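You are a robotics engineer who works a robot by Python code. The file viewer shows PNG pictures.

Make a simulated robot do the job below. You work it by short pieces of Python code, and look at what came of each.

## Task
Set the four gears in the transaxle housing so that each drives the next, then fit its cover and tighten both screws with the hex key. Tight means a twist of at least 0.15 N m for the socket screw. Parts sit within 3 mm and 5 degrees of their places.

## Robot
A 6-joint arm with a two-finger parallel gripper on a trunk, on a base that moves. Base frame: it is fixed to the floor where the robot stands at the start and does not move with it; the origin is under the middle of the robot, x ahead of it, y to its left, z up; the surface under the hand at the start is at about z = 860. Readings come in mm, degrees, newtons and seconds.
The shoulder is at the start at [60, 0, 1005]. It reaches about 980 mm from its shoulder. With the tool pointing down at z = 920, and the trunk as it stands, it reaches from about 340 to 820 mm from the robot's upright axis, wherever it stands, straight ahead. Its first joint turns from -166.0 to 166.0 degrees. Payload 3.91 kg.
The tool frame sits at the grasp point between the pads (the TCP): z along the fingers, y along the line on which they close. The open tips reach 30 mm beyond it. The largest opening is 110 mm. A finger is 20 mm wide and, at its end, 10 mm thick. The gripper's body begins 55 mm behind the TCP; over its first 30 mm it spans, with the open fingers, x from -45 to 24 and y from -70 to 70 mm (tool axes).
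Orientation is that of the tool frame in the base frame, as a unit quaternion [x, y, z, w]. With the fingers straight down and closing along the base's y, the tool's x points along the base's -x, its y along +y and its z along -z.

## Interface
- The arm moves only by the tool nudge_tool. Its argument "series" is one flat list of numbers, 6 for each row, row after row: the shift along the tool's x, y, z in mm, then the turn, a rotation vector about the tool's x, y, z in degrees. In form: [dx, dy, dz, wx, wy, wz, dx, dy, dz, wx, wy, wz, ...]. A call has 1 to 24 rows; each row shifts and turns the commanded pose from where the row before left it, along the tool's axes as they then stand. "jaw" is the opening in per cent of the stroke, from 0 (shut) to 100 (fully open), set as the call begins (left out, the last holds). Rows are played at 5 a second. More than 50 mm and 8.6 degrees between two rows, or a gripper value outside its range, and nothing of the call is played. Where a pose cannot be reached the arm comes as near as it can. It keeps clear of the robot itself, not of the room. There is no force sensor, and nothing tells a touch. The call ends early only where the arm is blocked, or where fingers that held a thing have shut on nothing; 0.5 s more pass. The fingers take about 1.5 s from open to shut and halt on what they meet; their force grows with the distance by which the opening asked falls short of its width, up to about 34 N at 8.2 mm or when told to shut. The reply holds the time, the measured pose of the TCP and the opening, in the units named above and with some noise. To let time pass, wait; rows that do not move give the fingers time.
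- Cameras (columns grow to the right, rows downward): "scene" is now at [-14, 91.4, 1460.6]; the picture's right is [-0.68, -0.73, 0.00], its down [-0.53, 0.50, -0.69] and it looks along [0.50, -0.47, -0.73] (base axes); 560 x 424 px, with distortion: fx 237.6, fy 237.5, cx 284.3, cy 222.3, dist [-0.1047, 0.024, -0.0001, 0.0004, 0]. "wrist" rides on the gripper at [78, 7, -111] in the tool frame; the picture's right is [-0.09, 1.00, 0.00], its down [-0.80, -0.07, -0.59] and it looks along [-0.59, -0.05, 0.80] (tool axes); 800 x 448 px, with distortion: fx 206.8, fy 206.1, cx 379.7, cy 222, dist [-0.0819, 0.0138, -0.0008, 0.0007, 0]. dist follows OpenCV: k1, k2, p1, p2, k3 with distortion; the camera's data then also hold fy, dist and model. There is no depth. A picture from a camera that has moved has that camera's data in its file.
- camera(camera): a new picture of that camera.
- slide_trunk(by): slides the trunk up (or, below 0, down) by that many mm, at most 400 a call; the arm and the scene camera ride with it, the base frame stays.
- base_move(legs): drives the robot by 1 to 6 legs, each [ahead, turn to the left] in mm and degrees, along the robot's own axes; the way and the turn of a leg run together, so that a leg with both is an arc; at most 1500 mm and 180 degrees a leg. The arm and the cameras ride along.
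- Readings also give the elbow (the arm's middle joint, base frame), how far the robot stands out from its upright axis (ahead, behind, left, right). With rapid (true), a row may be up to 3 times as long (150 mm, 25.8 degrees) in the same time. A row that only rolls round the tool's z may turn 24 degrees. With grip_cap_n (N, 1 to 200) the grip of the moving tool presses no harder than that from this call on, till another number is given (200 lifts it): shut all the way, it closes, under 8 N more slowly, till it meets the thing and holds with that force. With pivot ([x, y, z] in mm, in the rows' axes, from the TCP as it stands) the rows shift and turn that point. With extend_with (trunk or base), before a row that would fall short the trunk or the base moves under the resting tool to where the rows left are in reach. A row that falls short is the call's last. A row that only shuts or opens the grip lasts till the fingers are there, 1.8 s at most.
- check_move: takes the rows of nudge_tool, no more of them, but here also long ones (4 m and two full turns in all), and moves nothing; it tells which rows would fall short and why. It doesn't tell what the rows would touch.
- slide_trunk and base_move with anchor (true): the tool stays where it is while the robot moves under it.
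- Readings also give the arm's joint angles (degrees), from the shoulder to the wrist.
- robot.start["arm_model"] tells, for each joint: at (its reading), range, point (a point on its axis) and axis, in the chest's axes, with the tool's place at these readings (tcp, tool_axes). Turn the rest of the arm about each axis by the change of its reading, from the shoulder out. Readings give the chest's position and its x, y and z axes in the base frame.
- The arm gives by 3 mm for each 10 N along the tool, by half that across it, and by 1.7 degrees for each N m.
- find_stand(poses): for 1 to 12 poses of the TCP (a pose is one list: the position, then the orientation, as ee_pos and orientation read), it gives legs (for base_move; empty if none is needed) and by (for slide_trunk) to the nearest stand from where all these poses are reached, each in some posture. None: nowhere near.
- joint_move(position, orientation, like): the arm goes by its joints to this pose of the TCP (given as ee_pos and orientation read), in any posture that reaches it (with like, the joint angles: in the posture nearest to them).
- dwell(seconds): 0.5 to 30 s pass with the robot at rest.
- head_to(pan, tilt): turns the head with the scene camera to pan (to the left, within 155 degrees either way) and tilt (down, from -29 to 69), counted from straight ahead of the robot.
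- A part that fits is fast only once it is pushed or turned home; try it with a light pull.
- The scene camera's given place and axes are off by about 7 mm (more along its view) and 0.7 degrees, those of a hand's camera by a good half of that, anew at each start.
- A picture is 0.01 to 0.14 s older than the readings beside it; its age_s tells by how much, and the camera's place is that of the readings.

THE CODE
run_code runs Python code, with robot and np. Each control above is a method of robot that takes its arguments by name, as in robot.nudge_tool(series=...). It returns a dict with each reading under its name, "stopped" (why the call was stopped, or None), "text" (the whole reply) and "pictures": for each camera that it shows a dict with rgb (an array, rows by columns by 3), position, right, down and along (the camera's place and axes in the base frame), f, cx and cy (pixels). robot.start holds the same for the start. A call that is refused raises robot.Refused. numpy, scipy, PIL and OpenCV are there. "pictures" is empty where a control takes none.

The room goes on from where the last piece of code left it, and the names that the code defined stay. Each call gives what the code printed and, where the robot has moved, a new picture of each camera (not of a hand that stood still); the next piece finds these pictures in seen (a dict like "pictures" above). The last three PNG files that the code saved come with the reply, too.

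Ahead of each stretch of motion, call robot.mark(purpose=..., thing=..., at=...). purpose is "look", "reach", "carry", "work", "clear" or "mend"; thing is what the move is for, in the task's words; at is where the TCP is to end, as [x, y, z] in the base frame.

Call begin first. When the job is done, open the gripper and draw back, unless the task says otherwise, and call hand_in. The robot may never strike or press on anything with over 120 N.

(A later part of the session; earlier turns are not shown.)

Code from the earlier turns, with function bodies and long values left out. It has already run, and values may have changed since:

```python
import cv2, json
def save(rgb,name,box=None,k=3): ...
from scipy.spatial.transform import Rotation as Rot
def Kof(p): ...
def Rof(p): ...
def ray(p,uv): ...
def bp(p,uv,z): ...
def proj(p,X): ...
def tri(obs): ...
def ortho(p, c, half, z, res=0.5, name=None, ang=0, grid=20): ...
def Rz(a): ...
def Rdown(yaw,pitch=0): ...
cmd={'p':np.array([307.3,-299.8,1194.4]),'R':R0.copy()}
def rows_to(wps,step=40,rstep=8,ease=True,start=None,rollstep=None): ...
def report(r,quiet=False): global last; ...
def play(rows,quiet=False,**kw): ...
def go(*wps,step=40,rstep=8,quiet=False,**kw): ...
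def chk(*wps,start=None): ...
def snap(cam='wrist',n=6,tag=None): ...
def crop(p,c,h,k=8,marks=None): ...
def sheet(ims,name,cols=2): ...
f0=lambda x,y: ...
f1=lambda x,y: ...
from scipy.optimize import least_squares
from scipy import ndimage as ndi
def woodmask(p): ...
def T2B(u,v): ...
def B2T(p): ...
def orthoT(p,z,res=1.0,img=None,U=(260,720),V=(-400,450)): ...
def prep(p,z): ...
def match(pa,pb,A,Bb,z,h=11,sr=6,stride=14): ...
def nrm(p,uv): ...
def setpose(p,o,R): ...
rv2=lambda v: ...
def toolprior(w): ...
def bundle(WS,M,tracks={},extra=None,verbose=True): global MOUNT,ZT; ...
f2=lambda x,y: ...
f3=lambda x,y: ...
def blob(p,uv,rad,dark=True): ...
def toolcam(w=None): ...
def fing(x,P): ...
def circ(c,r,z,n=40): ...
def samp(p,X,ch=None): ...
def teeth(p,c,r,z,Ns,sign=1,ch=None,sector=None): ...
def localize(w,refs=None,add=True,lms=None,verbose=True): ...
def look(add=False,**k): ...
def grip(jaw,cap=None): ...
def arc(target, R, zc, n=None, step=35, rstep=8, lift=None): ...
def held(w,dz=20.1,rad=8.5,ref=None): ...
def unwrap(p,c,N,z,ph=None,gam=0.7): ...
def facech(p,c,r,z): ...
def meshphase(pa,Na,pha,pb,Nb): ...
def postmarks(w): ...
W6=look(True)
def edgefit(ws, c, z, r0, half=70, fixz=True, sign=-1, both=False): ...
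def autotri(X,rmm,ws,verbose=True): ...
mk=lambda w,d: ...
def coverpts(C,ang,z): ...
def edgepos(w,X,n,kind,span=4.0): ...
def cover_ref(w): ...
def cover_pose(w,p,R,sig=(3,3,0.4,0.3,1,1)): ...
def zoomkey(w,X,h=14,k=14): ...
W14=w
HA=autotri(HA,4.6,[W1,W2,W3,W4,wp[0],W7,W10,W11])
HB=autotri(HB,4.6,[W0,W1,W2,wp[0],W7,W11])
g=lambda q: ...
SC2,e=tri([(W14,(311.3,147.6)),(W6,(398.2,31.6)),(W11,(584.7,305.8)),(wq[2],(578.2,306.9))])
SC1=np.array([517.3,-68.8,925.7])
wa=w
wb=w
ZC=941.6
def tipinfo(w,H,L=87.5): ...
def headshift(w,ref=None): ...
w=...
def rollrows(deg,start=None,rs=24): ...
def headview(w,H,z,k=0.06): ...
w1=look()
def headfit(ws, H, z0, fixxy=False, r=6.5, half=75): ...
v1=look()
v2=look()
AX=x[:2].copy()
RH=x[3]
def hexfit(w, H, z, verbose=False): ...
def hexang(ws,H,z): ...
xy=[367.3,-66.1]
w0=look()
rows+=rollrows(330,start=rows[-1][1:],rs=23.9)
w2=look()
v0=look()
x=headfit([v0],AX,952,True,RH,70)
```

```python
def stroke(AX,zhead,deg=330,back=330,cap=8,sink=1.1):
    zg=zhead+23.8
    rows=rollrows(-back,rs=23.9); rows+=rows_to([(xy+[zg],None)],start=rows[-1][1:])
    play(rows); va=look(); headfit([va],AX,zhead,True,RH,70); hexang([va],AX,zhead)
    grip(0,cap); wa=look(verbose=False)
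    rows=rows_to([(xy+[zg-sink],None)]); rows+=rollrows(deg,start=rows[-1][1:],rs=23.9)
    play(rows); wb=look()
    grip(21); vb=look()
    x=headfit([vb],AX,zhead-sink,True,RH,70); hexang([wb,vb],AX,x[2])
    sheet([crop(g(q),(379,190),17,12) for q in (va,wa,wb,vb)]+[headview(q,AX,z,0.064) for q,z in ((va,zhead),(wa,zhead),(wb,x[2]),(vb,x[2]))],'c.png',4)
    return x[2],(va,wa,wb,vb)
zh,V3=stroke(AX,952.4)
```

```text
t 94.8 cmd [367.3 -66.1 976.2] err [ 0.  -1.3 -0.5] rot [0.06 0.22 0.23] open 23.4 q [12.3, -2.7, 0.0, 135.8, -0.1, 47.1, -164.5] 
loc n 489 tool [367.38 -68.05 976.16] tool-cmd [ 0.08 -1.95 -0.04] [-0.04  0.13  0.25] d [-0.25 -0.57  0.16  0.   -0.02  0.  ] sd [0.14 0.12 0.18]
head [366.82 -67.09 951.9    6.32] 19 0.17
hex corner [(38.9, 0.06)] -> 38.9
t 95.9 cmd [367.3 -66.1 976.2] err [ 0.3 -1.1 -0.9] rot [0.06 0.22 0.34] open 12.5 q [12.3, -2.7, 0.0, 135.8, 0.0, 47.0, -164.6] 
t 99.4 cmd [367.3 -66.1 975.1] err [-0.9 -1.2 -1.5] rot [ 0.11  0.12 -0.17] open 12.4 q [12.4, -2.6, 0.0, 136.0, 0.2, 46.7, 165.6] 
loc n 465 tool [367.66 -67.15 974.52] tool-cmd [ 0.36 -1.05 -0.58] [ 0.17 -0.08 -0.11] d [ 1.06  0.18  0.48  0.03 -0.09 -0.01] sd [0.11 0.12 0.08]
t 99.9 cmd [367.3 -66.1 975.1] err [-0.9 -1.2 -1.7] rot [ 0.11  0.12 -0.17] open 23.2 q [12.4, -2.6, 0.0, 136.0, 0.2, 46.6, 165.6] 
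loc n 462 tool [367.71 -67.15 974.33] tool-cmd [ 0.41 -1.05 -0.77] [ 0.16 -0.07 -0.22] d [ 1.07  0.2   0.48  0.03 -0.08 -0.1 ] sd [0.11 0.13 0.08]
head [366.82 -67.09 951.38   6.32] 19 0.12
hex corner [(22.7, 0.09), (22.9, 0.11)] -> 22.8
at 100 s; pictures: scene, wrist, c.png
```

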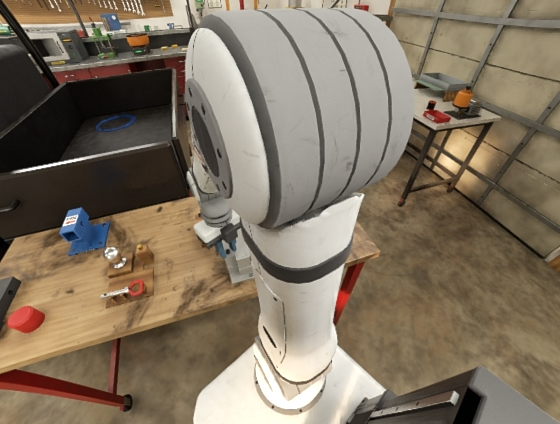

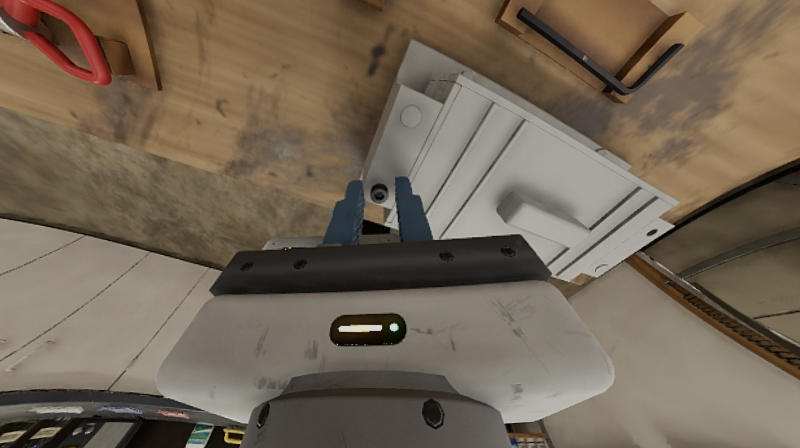

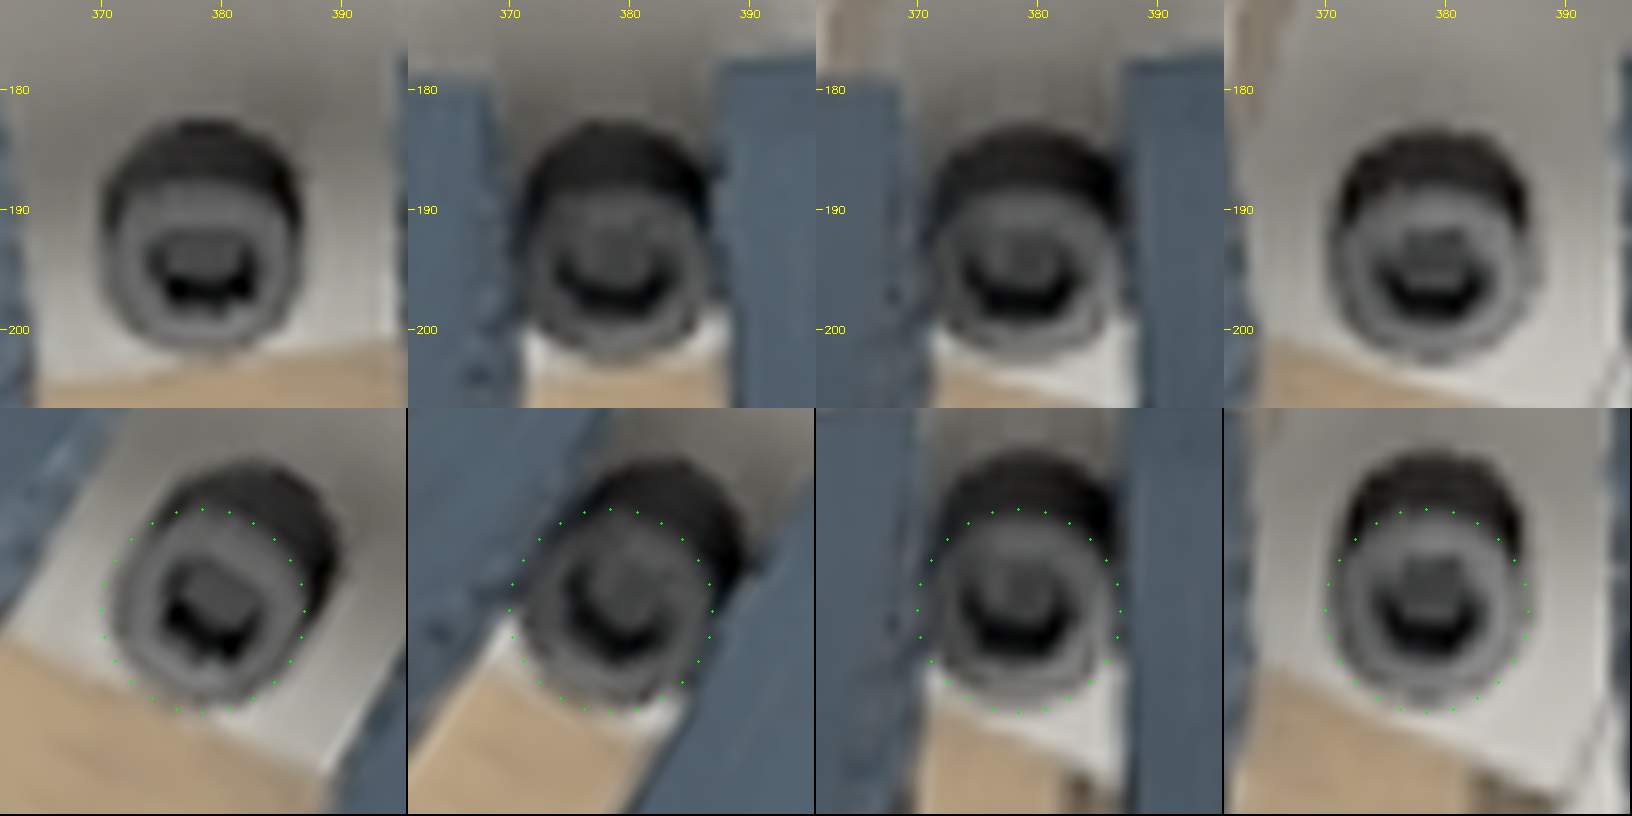

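```python
xy=[366.9,-65.9]
zh,V4=stroke(AX,951.2)
```

```text
t 103.2 cmd [366.9 -65.9 975. ] err [-0.4 -1.2  0.4] rot [-0.22  0.06  0.23] open 23.2 q [12.0, -2.8, 0.0, 136.1, -0.4, 46.7, -163.9] 
loc n 485 tool [366.57 -66.91 974.84] tool-cmd [-0.33 -1.01 -0.16] [-0.24  0.04  0.23] d [ 0.7  -0.16 -0.22 -0.01 -0.04 -0.02] sd [0.14 0.12 0.18]
head [366.82 -67.09 950.73   6.32] 19 0.19
hex corner [(43.6, 0.02)] -> 43.6
t 104.8 cmd [366.9 -65.9 975. ] err [ 1.1 -0.7 -0.8] rot [ 0.03 -0.36  0.12] open 12.3 q [12.3, -2.9, 0.0, 136.2, 0.0, 46.4, -164.4] 
t 108.2 cmd [366.9 -65.9 973.9] err [ 1.8 -1.2 -0.3] rot [-0.    0.11 -0.17] open 12.3 q [12.3, -2.5, 0.0, 135.9, -0.1, 46.7, 165.9] 
loc n 465 tool [368.48 -67.06 974.22] tool-cmd [ 1.58 -1.16  0.32] [-0.02  0.01 -0.13] d [-0.12  0.23  0.32  0.05 -0.04 -0.05] sd [0.11 0.12 0.08]
t 109.0 cmd [366.9 -65.9 973.9] err [ 1.1 -0.5  0.3] rot [ 0.    0.   -0.17] open 23.4 q [12.2, -2.6, 0.0, 136.1, 0.0, 46.5, 166.0] 
loc n 465 tool [367.56 -66.63 974.15] tool-cmd [ 0.66 -0.73  0.25] [ 0.   -0.11 -0.26] d [ 0.14 -0.32 -0.19  0.01 -0.03 -0.05] sd [0.11 0.13 0.08]
head [366.82 -67.08 949.98   6.32] 19 0.09
hex corner [(28.6, 0.06), (1.6, 0.03)] -> 25.5
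at 109 s; pictures: scene, wrist, c.png
```

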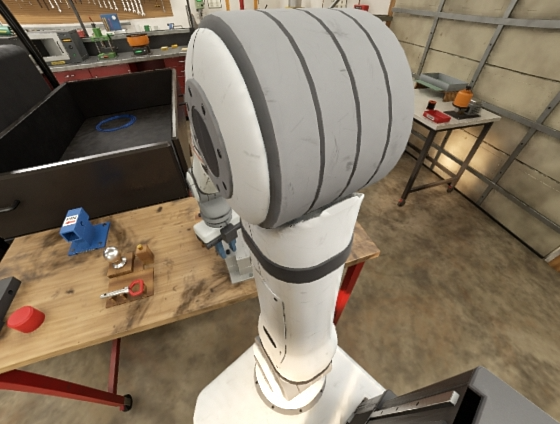

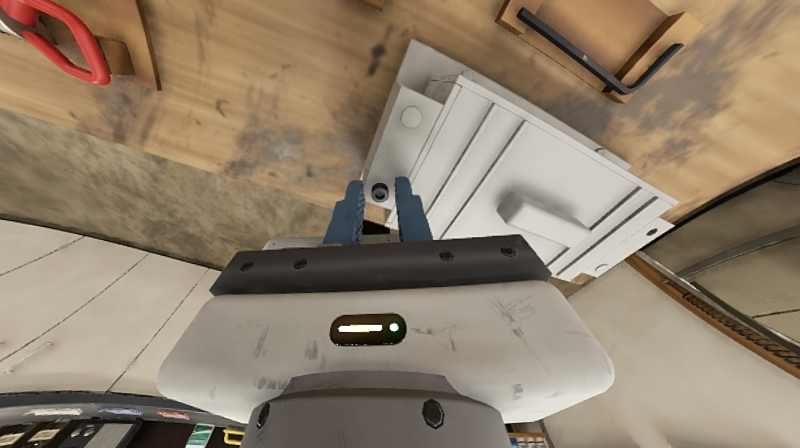

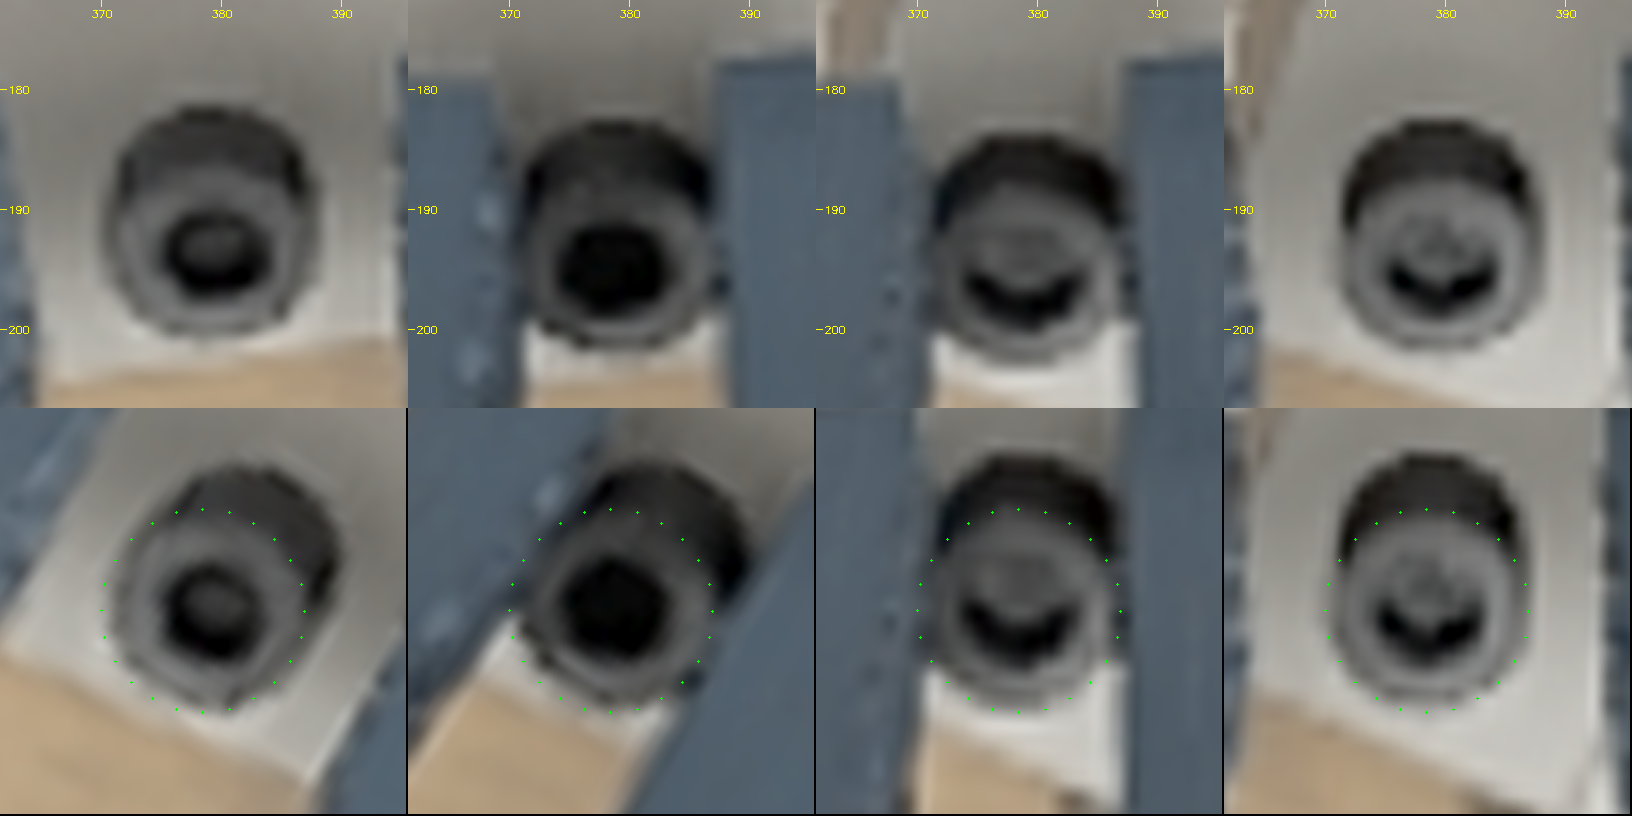

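```python
xy=[366.5,-66.0]
zh,V5=stroke(AX,950.3,deg=180,cap=6,sink=0.4)
```

```text
t 112.0 cmd [366.5 -66.  974.1] err [ 1.1 -0.6  0.1] rot [ -0.2    0.18 -62.57] open 23.3 q [12.2, -2.7, 0.0, 136.1, -0.1, 46.6, -101.6] STOP stopped in row 13: the arm was blocked; the commanded pose is now the measured one
clock: 112.0
ee_pos: [367.6, -66.6, 974.2]
orientation: [-0.704, 0.711, 0.001, -0.002]
opening: 23.3
joint angles: [12.2, -2.7, 0.0, 136.1, -0.1, 46.6, -101.6]
elbow: [78.4, -2.4, 1408.9]
joints allow a turn about the tool's z of: [270.0, -70.0]
trunk travel left (down, up): [-430.0, 180.0]
robot x, y, heading: [1.2, -2.9, 0.4]
stands out: [423.0, 260.0, 263.0, 263.0]
chest position: [0.1, 0.9, 1004.5]
chest axes: [[1.0, 0.0001, 0.0], [-0.0001, 1.0, 0.0], [0.0, 0.0, 1.0]]
head pan, tilt: [-43.2, 46.5]
stopped in row 13: the arm was blocked; the commanded pose is now the measured one
loc n 460 tool [366.3  -67.23 974.66] tool-cmd [-0.2  -1.23  0.56] [ -0.18   0.06 -62.56] d [-0.94 -0.44  0.38  0.   -0.03 -0.04] sd [0.11 0.18 0.23]
head [366.81 -67.08 950.48   6.32] 19 0.13
hex corner [(55.2, 0.1)] -> 55.2
t 113.2 cmd [366.5 -66.  974.1] err [ 1.3 -0.5  0.1] rot [ -0.12   0.03 -62.57] open 12.9 q [12.2, -2.7, 0.0, 136.1, -0.1, 46.6, -101.5] 
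t 115.5 cmd [366.5 -66.  973.7] err [ 1.4 -0.1  0.6] rot [ -0.06   0.26 -62.65] open 12.5 q [12.2, -2.6, 0.0, 136.0, 0.1, 46.8, 78.6] 
loc n 575 tool [367.17 -65.68 974.15] tool-cmd [0.67 0.32 0.45] [ -0.04   0.19 -62.77] d [ 0.07  0.54  0.06  0.   -0.02 -0.03] sd [0.06 0.1  0.13]
t 116.0 cmd [366.5 -66.  973.7] err [ 1.3 -0.1  0.6] rot [ -0.06   0.26 -62.65] open 22.5 q [12.2, -2.6, 0.0, 136.0, 0.0, 46.8, 78.6] 
loc n 568 tool [367.04 -65.69 974.14] tool-cmd [0.54 0.31 0.44] [ -0.06   0.17 -62.84] d [ 0.06  0.55  0.03 -0.   -0.02 -0.07] sd [0.06 0.1  0.13]
head [366.83 -67.09 948.95   6.32] 19 0.16
hex corner [(49.9, 0.06), (50.4, 0.05)] -> 50.1
at 116 s; pictures: scene, wrist, c.png
```

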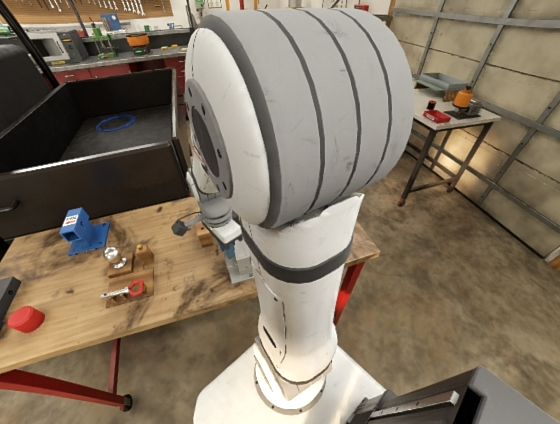

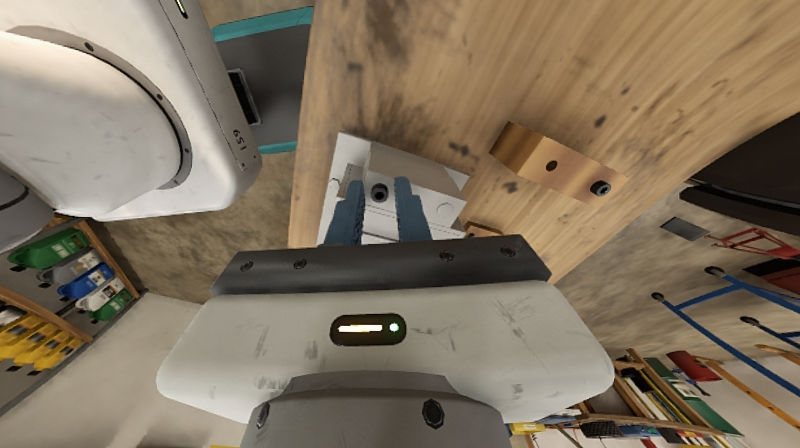

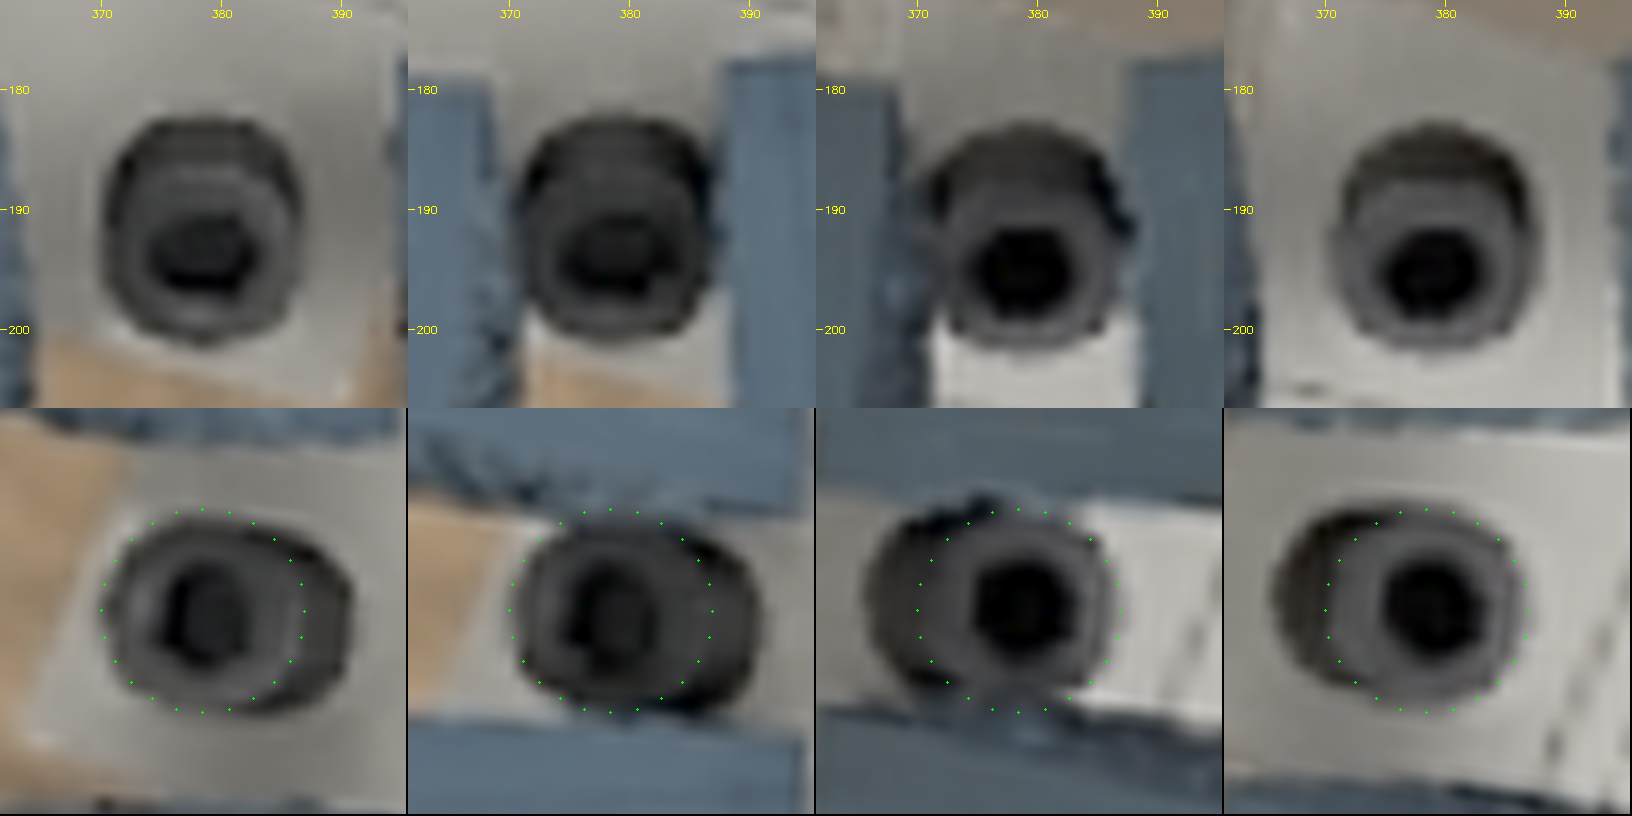

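```python
class Stop(Exception): pass
def play(rows,quiet=False,**kw):
    for i in range(0,len(rows),24):
        ch=rows[i:i+24]
        r=robot.nudge_tool(series=[float(round(x,4)) for row in ch for x in row[0]],**kw)
        cmd['p'],cmd['R']=ch[-1][1].copy(),ch[-1][2].copy()
        report(r,quiet)
        if r['stopped']:
            cmd['p']=np.array(r['ee_pos']); cmd['R']=Rot.from_quat(r['orientation']).as_matrix(); raise Stop(r['text'])
    return r
yawof=lambda R:np.degrees(np.arctan2(-R[1,0],-R[0,0]))
vb=V5[3]; cmd['R']=vb['tR'].copy(); cmd['p']=np.array([366.8,-66.0,974.1]); print(yawof(cmd['R']))
grip(0,6); play(rollrows(87,rs=18)); wb=look(); grip(21); vb=look()
x=headfit([vb],AX,949.6,True,RH,70); hexang([wb,vb],AX,x[2])
sheet([crop(g(q),(379,190),17,12) for q in (V3[3],V4[3],wb,vb)]+[headview(q,AX,z,0.064) for q,z in ((V3[3],951.38),(V4[3],950),(wb,x[2]),(vb,x[2]))],'c.png',4)
```

```text
-90.8353835268921
t 117.6 cmd [366.8 -66.  974.1] err [ 1.1 -0.1  0.1] rot [-0.04 -0.01  0.19] open 12.2 q [12.2, -2.6, 0.0, 136.0, 0.0, 46.7, 78.6] 
t 119.0 cmd [366.8 -66.  974.1] err [ 1.2 -0.8  0.2] rot [-0.15 -0.4   0.01] open 12.9 q [12.3, -2.7, 0.0, 136.2, 0.0, 46.4, 165.6] 
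loc n 463 tool [367.43 -66.99 974.17] tool-cmd [ 0.63 -0.99  0.07] [-0.09 -0.46 -0.02] d [ 0.26 -0.75  0.12  0.01 -0.03 -0.02] sd [0.11 0.13 0.08]
t 119.8 cmd [366.8 -66.  974.1] err [ 0.7 -0.4  0.7] rot [0.18 0.06 0.13] open 22.5 q [12.5, -2.5, 0.0, 135.9, 0.3, 46.8, 165.1] 
loc n 468 tool [367.63 -67.13 974.26] tool-cmd [ 0.83 -1.13  0.16] [ 0.24 -0.07 -0.03] d [ 0.61 -0.59 -0.31  0.03 -0.06 -0.08] sd [0.11 0.13 0.08]
head [366.82 -67.08 949.65   6.32] 19 0.05
hex corner [(15.8, 0.02), (6.4, 0.01)] -> 12.6
at 120 s; pictures: scene, wrist, c.png
```

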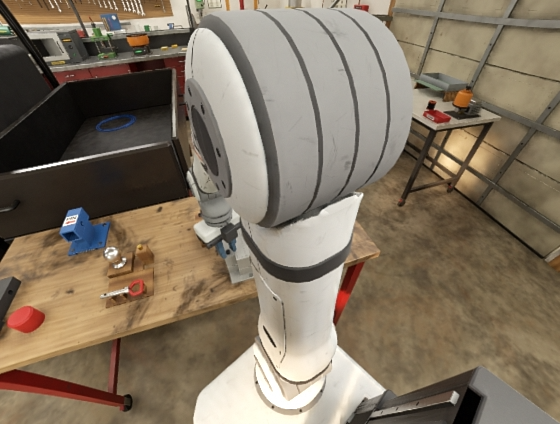

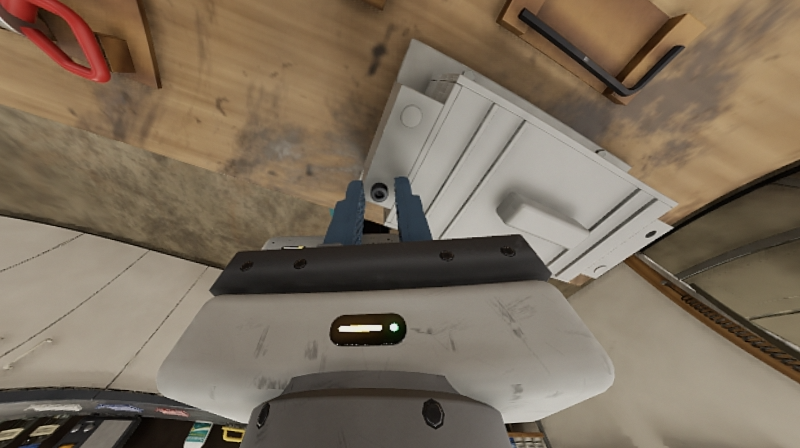

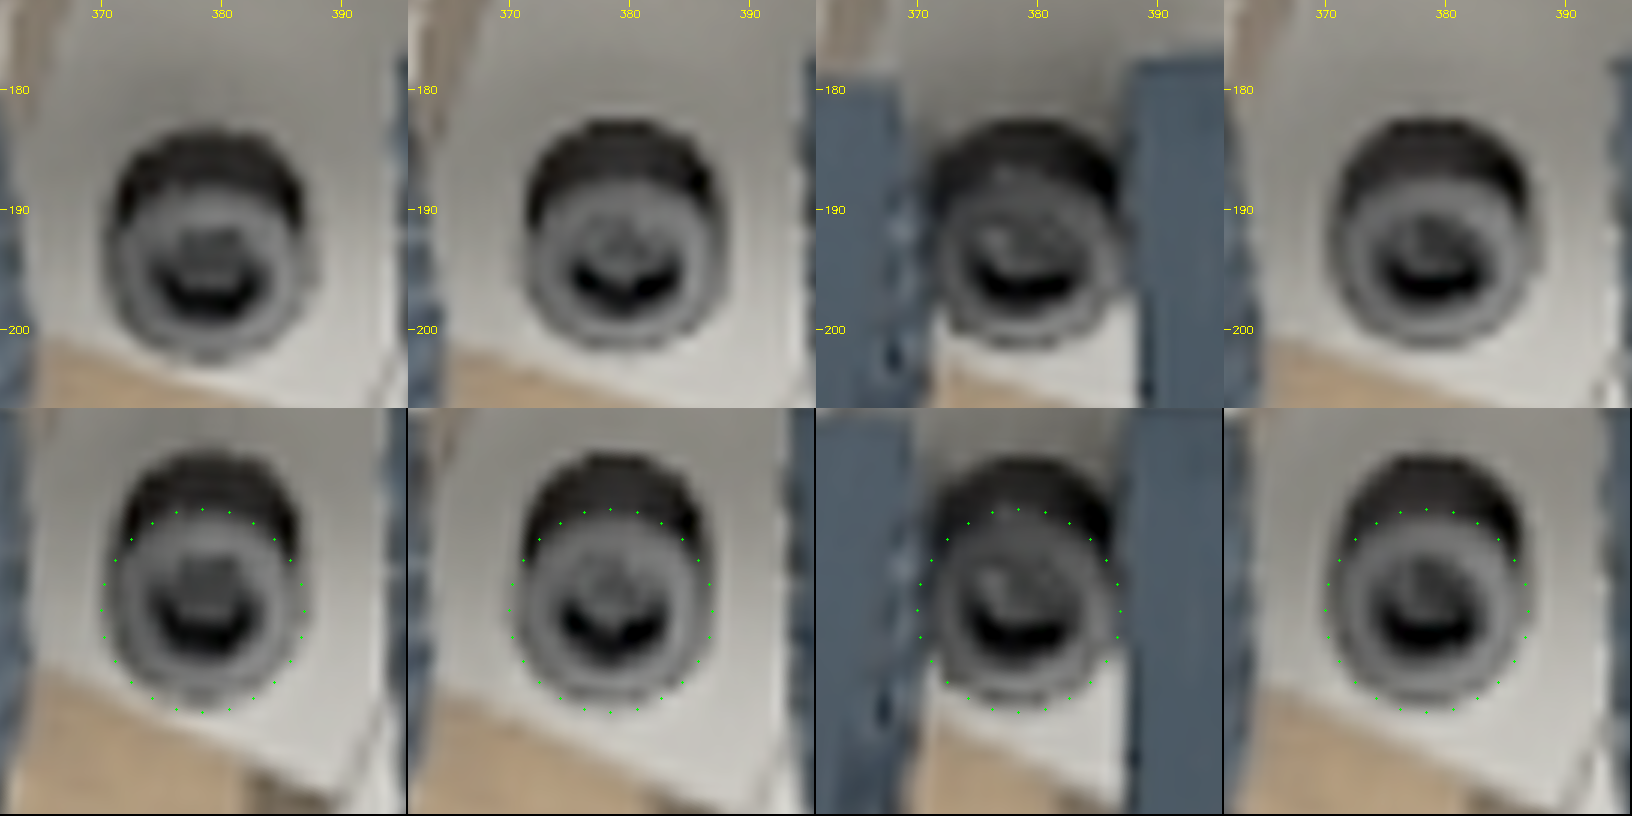

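```python
robot.mark(purpose='reach',thing='second screw',at=[SC2[0],SC2[1],950])
r=go(([367,-66,984],Rdown(-162),6),([452,-84,984],Rdown(-7)),rstep=8.5)
w=look(); WHA=w
x=headfit([w],AX,949.6,False,RH,180); hexang([w],x[:2],x[2])
uv=proj(w,np.r_[AX,949.6])
sheet([crop(g(w),uv,22,14),headview(w,AX,949.6,0.042)],'c.png',2)
```

```text
t 124.4 cmd [452. -84. 984.] err [ 0.1 -0.6 -0.3] rot [0.12 0.11 0.12] open 22.5 q [12.2, 7.9, 0.0, 121.8, -0.1, 50.5, -5.2] 
loc n 841 tool [451.38 -84.61 983.76] tool-cmd [-0.62 -0.61 -0.24] [0.04 0.13 0.06] d [ 0.6  -0.01 -0.07  0.02 -0.07 -0.07] sd [0.08 0.09 0.05]
head [370.97 -67.16 997.79   4.36] 49 0.03
hex corner [(53.6, 0.01)] -> 53.6
at 124 s; pictures: scene, wrist, c.png
```

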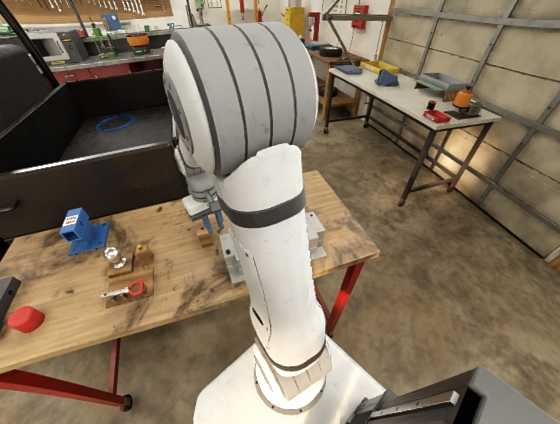

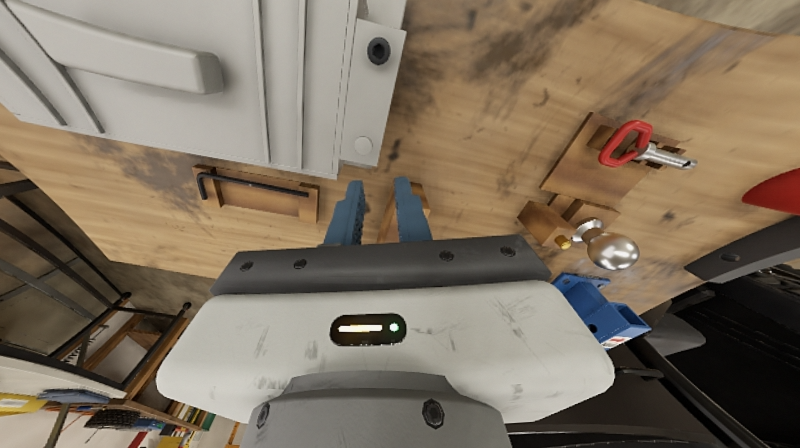

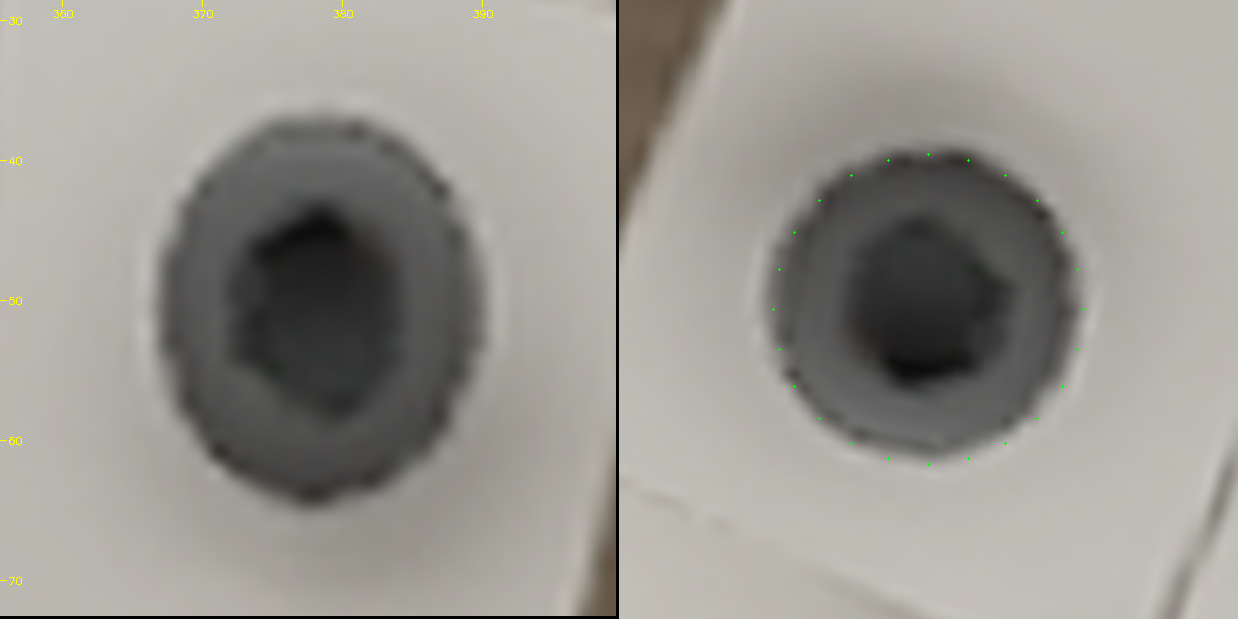

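```python
def hexrim(w,H,z):
    c,_,_=edgefit([w],H[:2],z,6.5,180,sign=1); c=c[:2]
    a=np.radians(np.arange(0,360,4.)); rr=np.arange(2.2,4.8,0.03); R=[]
    for t in a:
        v=samp(w,np.c_[c[0]+rr*np.cos(t),c[1]+rr*np.sin(t),np.full(len(rr),z)]); gr=np.gradient(ndi.gaussian_filter1d(v,5)).clip(0)**2; R.append((gr*rr).sum()/gr.sum())
    R=np.array(R); F=(R*np.exp(6j*a)).mean()
    print('centre',c,'mean r',R.mean().round(2),'amp',round(2*abs(F),3),'corner',round(np.degrees(np.angle(F))/6%60,1)); hexang([w],c,z); return c,np.degrees(np.angle(F))/6%60
hexrim(WHA,AX,949.6); hexrim(W6,SC2,925.7)
r=go(([SC2[0]-1,SC2[1]+.8,966],Rdown(100)),rstep=8.5,jaw=26)
w=look()
print(edgefit([w],SC2[:2],925.7,6.6,180,both=True)); x=headfit([w,W6],SC2,925.7,False,6.4,75)
sheet([headview(w,SC2,925.7,0.042)],'c.png',1)
```

```text
centre [367.05 -66.88] mean r 3.46 amp 0.089 corner 47.8
hex corner [(46.5, 0.08)] -> 46.5
centre [572.51 -92.88] mean r 3.5 amp 0.063 corner 6.1
hex corner [(5.4, 0.09)] -> 5.4
t 127.5 cmd [571.  -92.1 966. ] err [-0.7 -2.1  0.7] rot [0.06 0.25 0.14] open 28.5 q [10.4, 23.9, 0.0, 101.5, 0.1, 54.8, -110.5] 
loc n 501 tool [571.16 -94.08 966.28] tool-cmd [ 0.12 -1.99  0.28] [0.02 0.2  0.13] d [ 0.75  0.2  -0.48 -0.01 -0.01  0.06] sd [0.09 0.1  0.09]
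(array([571.97, -93.02,   6.51]), 44, 0.18)
head [572.05 -92.45 924.26   6.6 ] 29 0.07
at 128 s; pictures: scene, wrist, c.png
```

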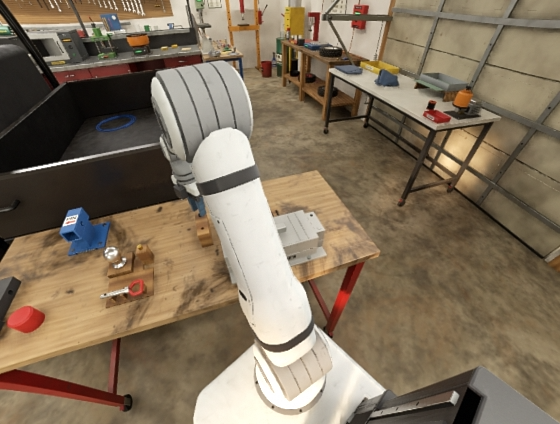

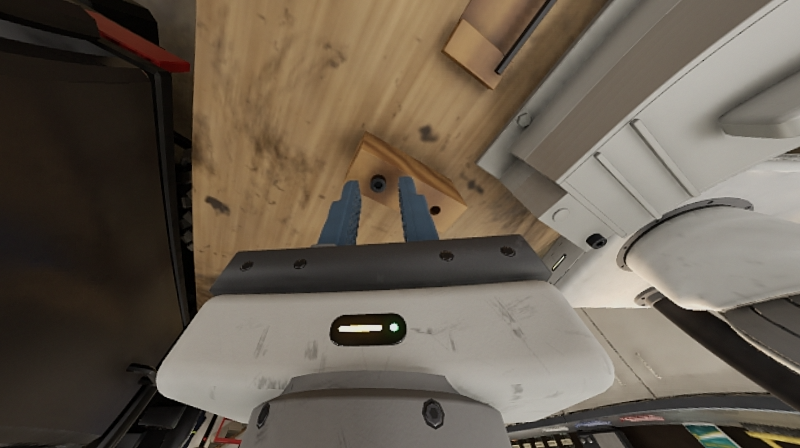

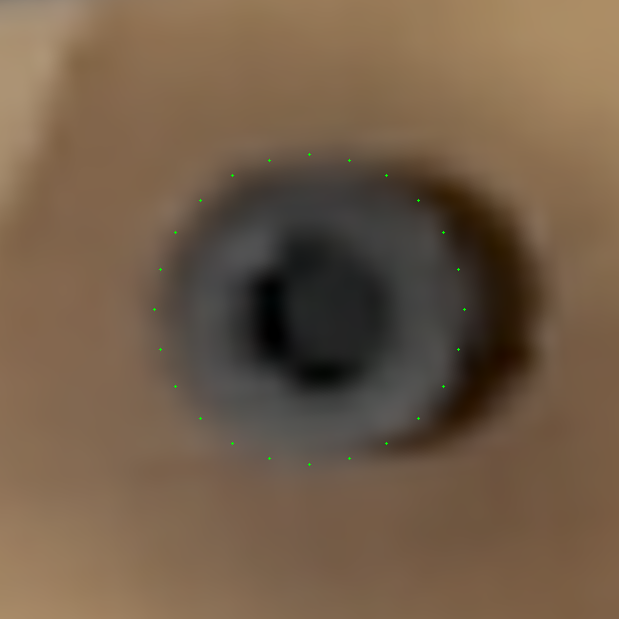

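```python
HEXA=47.0; AXA=np.array([366.95,-66.95])
SC2=np.array([572.1,-93.0,925.7]); xy=[571.7,-91.3]
r=go((xy+[957],None,9),(xy+[950],None,7))
w=look(); print('screw in tool',(w['tR'].T@(SC2-w['tp'])).round(2))
r=grip(0,12)
wb=look(); ims=[crop(g(wb),(379,185),30,10)]
if 9<r['opening']<15:
    robot.mark(purpose='carry',thing='second screw',at=[HB[0],HB[1],980])
    up=[(xy+[958],None,8),([xy[0]+1,xy[1],1018],None,15)]
    keep=cmd['p'].copy(); cmd['p']=np.array(up[-1][0]); A=arc([HB[0]+1.0,HB[1]+.8,1034.5],Rdown(111),1066,step=40); cmd['p']=keep
    r=go(*(up+A))
    w=look(); tip=tipinfo(w,HB)
    ims.append(crop(g(w),(379,175),30,14,proj(w,np.vstack([circ(HB,4.5,ZC,24),circ(tip,3.3,tip[2],12)]))))
sheet(ims,'c.png',2)
```

```text
t 128.4 cmd [571.7 -91.3 950. ] err [-0.2 -1.2 -0.5] rot [-0.1   0.24 -0.18] open 28.4 q [10.3, 25.2, 0.0, 102.3, 0.1, 52.7, -110.2] 
loc n 444 tool [572.32 -92.8  950.17] tool-cmd [ 0.62 -1.5   0.17] [-0.05  0.19 -0.07] d [ 0.63 -0.05  0.46  0.04 -0.03  0.06] sd [0.08 0.1  0.09]
screw in tool [ 0.15  0.17 24.47]
t 130.2 cmd [571.7 -91.3 950. ] err [ 0.1 -1.  -0.6] rot [-0.07 -0.09 -0.18] open 12.6 q [10.2, 25.2, 0.0, 102.4, 0.0, 52.5, -110.1] 
loc n 449 tool [572.53 -92.79 950.07] tool-cmd [ 0.83 -1.49  0.07] [-0.07  0.   -0.06] d [0.46 0.07 0.42 0.   0.03 0.08] sd [0.08 0.1  0.09]
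t 134.6 cmd [ 309.2 -335.7 1034.5] err [-0.2 -1.1 -1.3] rot [ 0.03 -0.16  0.1 ] open 12.5 q [53.6, 6.4, 0.0, 114.8, 0.2, 58.7, -164.8] 
loc n 921 tool [ 308.82 -337.3  1033.36] tool-cmd [-0.34 -1.65 -1.14] [-0.01 -0.13  0.14] d [ 0.08 -0.82 -0.12  0.01  0.02  0.02] sd [0.12 0.13 0.21]
tip [ 308.85 -337.16  945.86] off [ 0.69 -0.71]
at 135 s; pictures: scene, wrist, c.png
```

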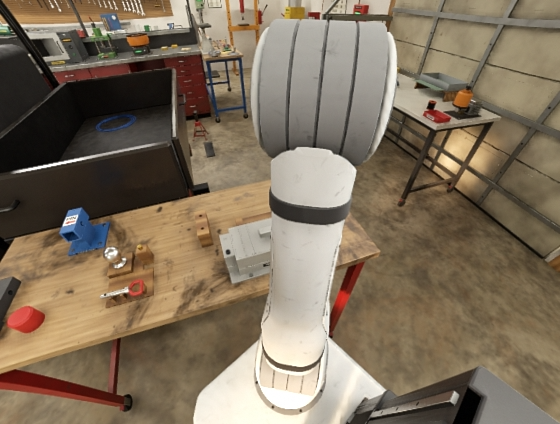

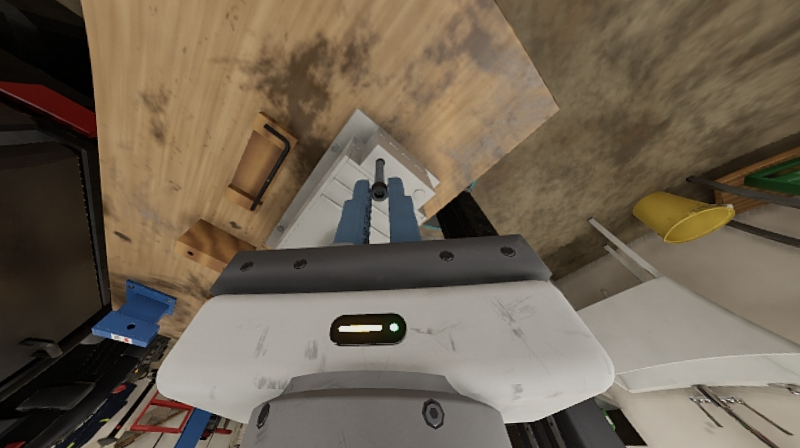

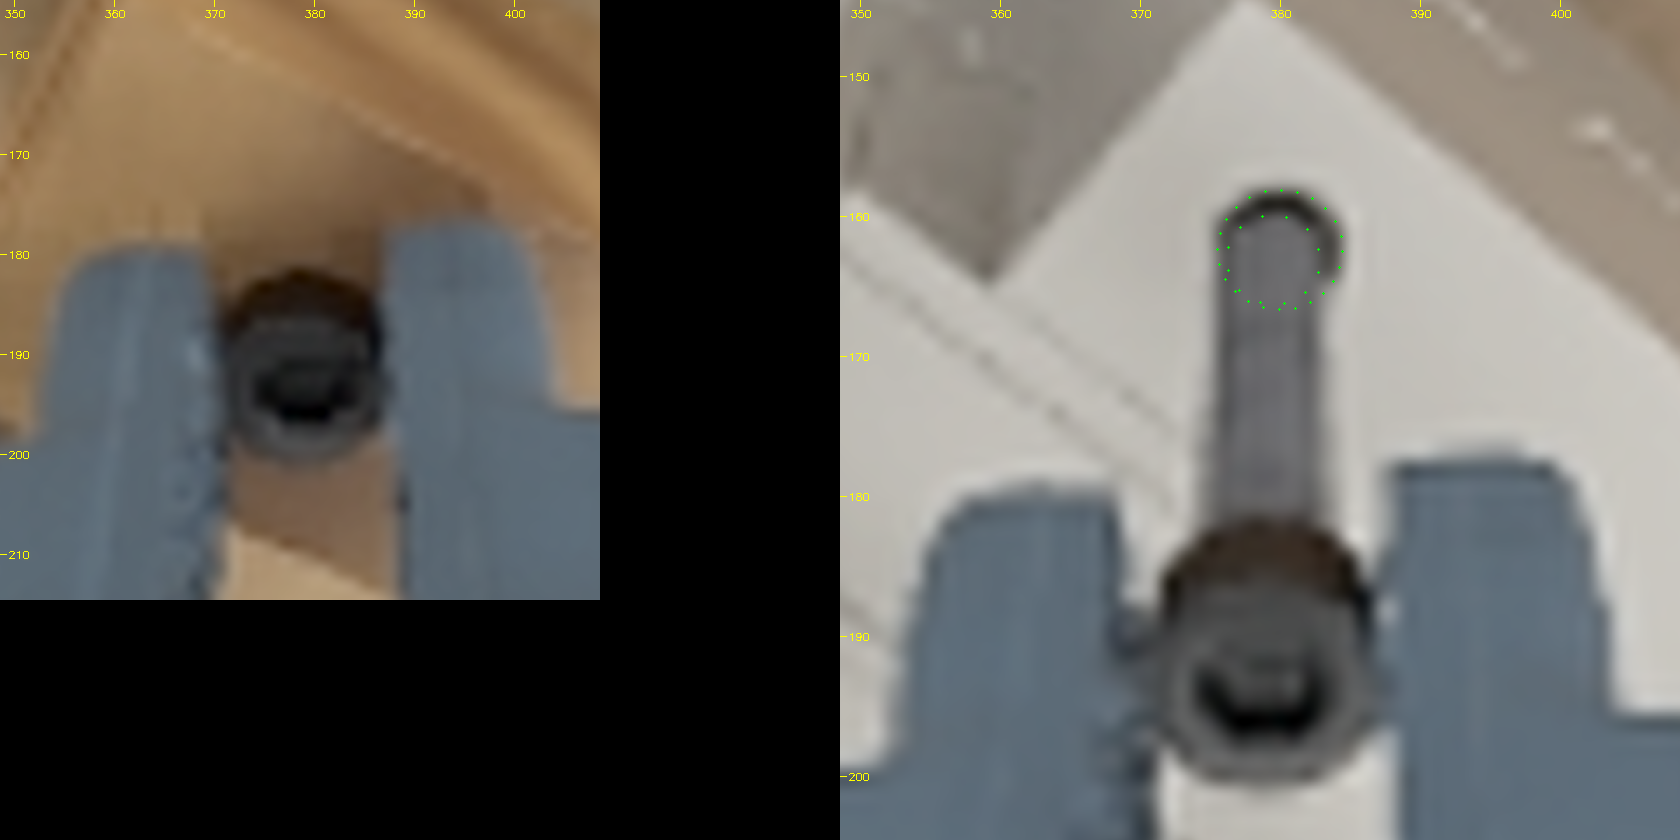

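```python
REFH=w
xy=list(cmd['p'][:2]+[-0.7,0.6])
r=go((xy+[1031.5],None,4),(xy+[1022],None,3.2))
w=look(); tip=tipinfo(w,HB); headshift(w); ims=[crop(g(w),(379,180),26,11,proj(w,circ(HB,4.5,ZC,24)))]
if w['tp'][2]-cmd['p'][2]<0.6:
    r=go((xy+[988],None,8.5),(xy+[980.3],None,2.6))
    w=look(); tip=tipinfo(w,HB); headshift(w); ims.append(crop(g(w),(379,185),26,11,proj(w,circ(HB,4.5,ZC,24))))
sheet(ims,'c.png',2)
```

```text
t 135.9 cmd [ 308.5 -335.1 1022. ] err [-1.2 -0.3 -1.3] rot [ 0.03 -0.16  0.1 ] open 12.5 q [53.5, 7.2, 0.0, 115.9, 0.1, 56.9, -164.7] 
loc n 890 tool [ 308.98 -337.23 1021.39] tool-cmd [ 0.52 -2.18 -0.61] [-0.05 -0.11  0.11] d [ 0.87 -1.4  -0.3  -0.07  0.02  0.04] sd [0.11 0.13 0.21]
tip [ 308.99 -337.16  933.89] off [ 0.83 -0.7 ]
head shift px 0.0 0.0 0.99
t 137.7 cmd [ 308.5 -335.1  980.3] err [-1.7 -1.2  0.1] rot [-0.03  0.16  0.1 ] open 12.6 q [53.5, 10.4, 0.0, 119.3, -0.1, 50.4, -164.6] 
loc n 859 tool [ 307.9  -337.12  979.38] tool-cmd [-0.56 -2.07 -0.92] [-0.06  0.06  0.11] d [ 0.45 -0.51 -0.71 -0.04 -0.02  0.02] sd [0.1  0.11 0.18]
tip [ 307.65 -337.06  891.88] off [-0.51 -0.61]
head shift px 0.0 -0.125 0.88
at 138 s; pictures: scene, wrist, c.png
```

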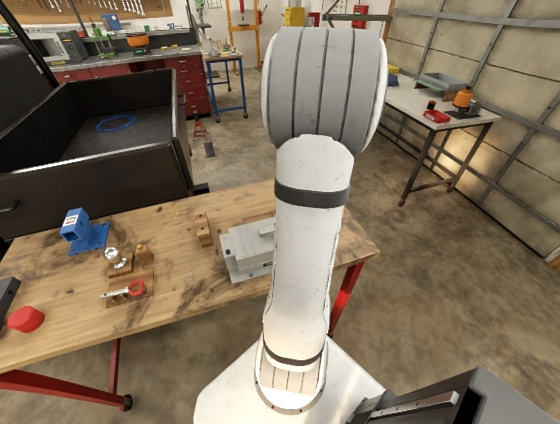

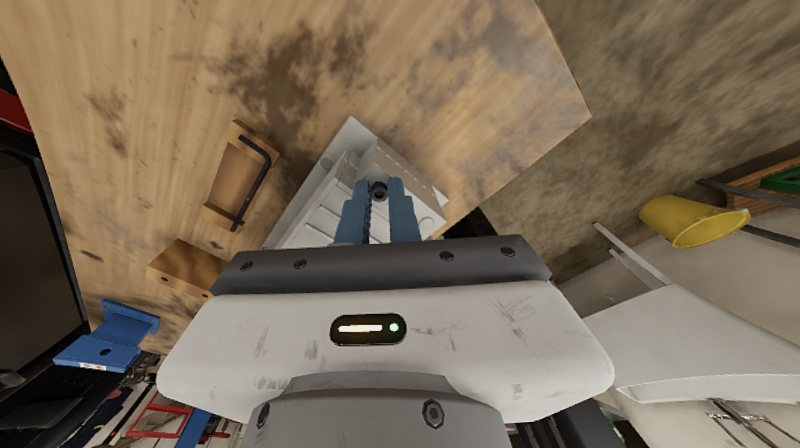

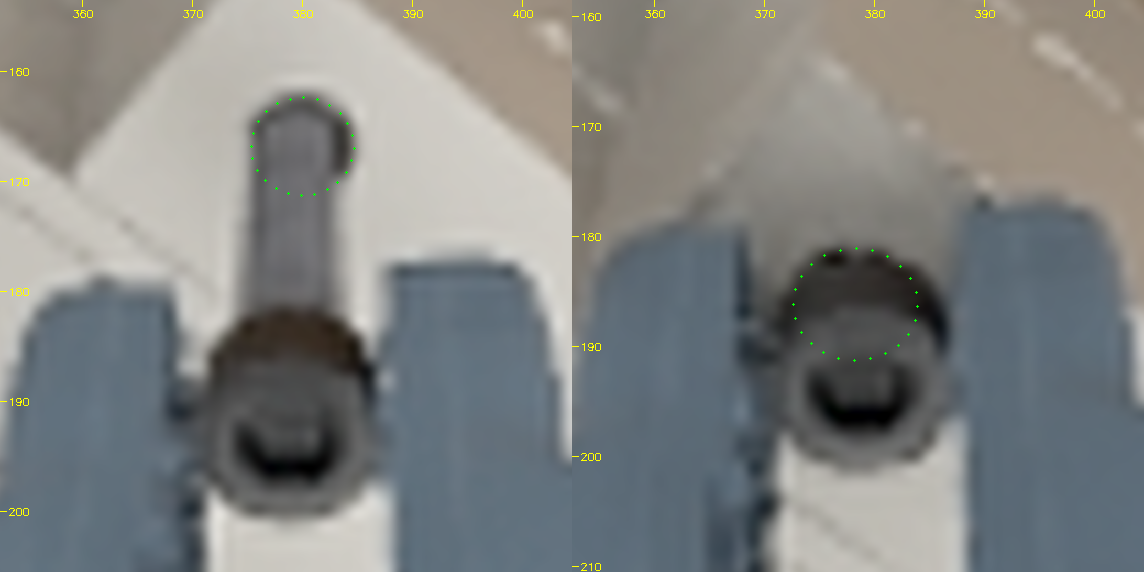

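```python
robot.mark(purpose='work',thing='second screw',at=[HB[0],HB[1],974])
xy=[xy[0]+.3,xy[1]+.4]
rows=rows_to([(xy+[978.6],None)]); rows+=rollrows(330,start=rows[-1][1:],rs=20)
r=play(rows,grip_cap_n=8); w2=look(); headshift(w2)
x=headfit([w2],HB,953.5,True,RH,30)
sheet([crop(g(w2),(379,188),20,11),headview(w2,HB,x[2])],'c.png',2)
```

```text
t 141.7 cmd [ 308.8 -334.7  978.6] err [-0.8 -1.9  0.1] rot [-0.03  0.25  0.36] open 12.3 q [53.4, 10.6, 0.0, 119.3, -0.3, 50.2, 165.6] 
loc n 418 tool [ 309.29 -337.32  977.48] tool-cmd [ 0.53 -2.66 -1.12] [-0.09  0.14  0.38] d [ 0.72 -0.64 -1.14 -0.03 -0.11  0.11] sd [0.12 0.11 0.09]
head shift px 0.125 1.0 0.77
head [ 308.16 -336.45  953.93    6.32] 9 0.08
at 142 s; pictures: scene, wrist, c.png
```

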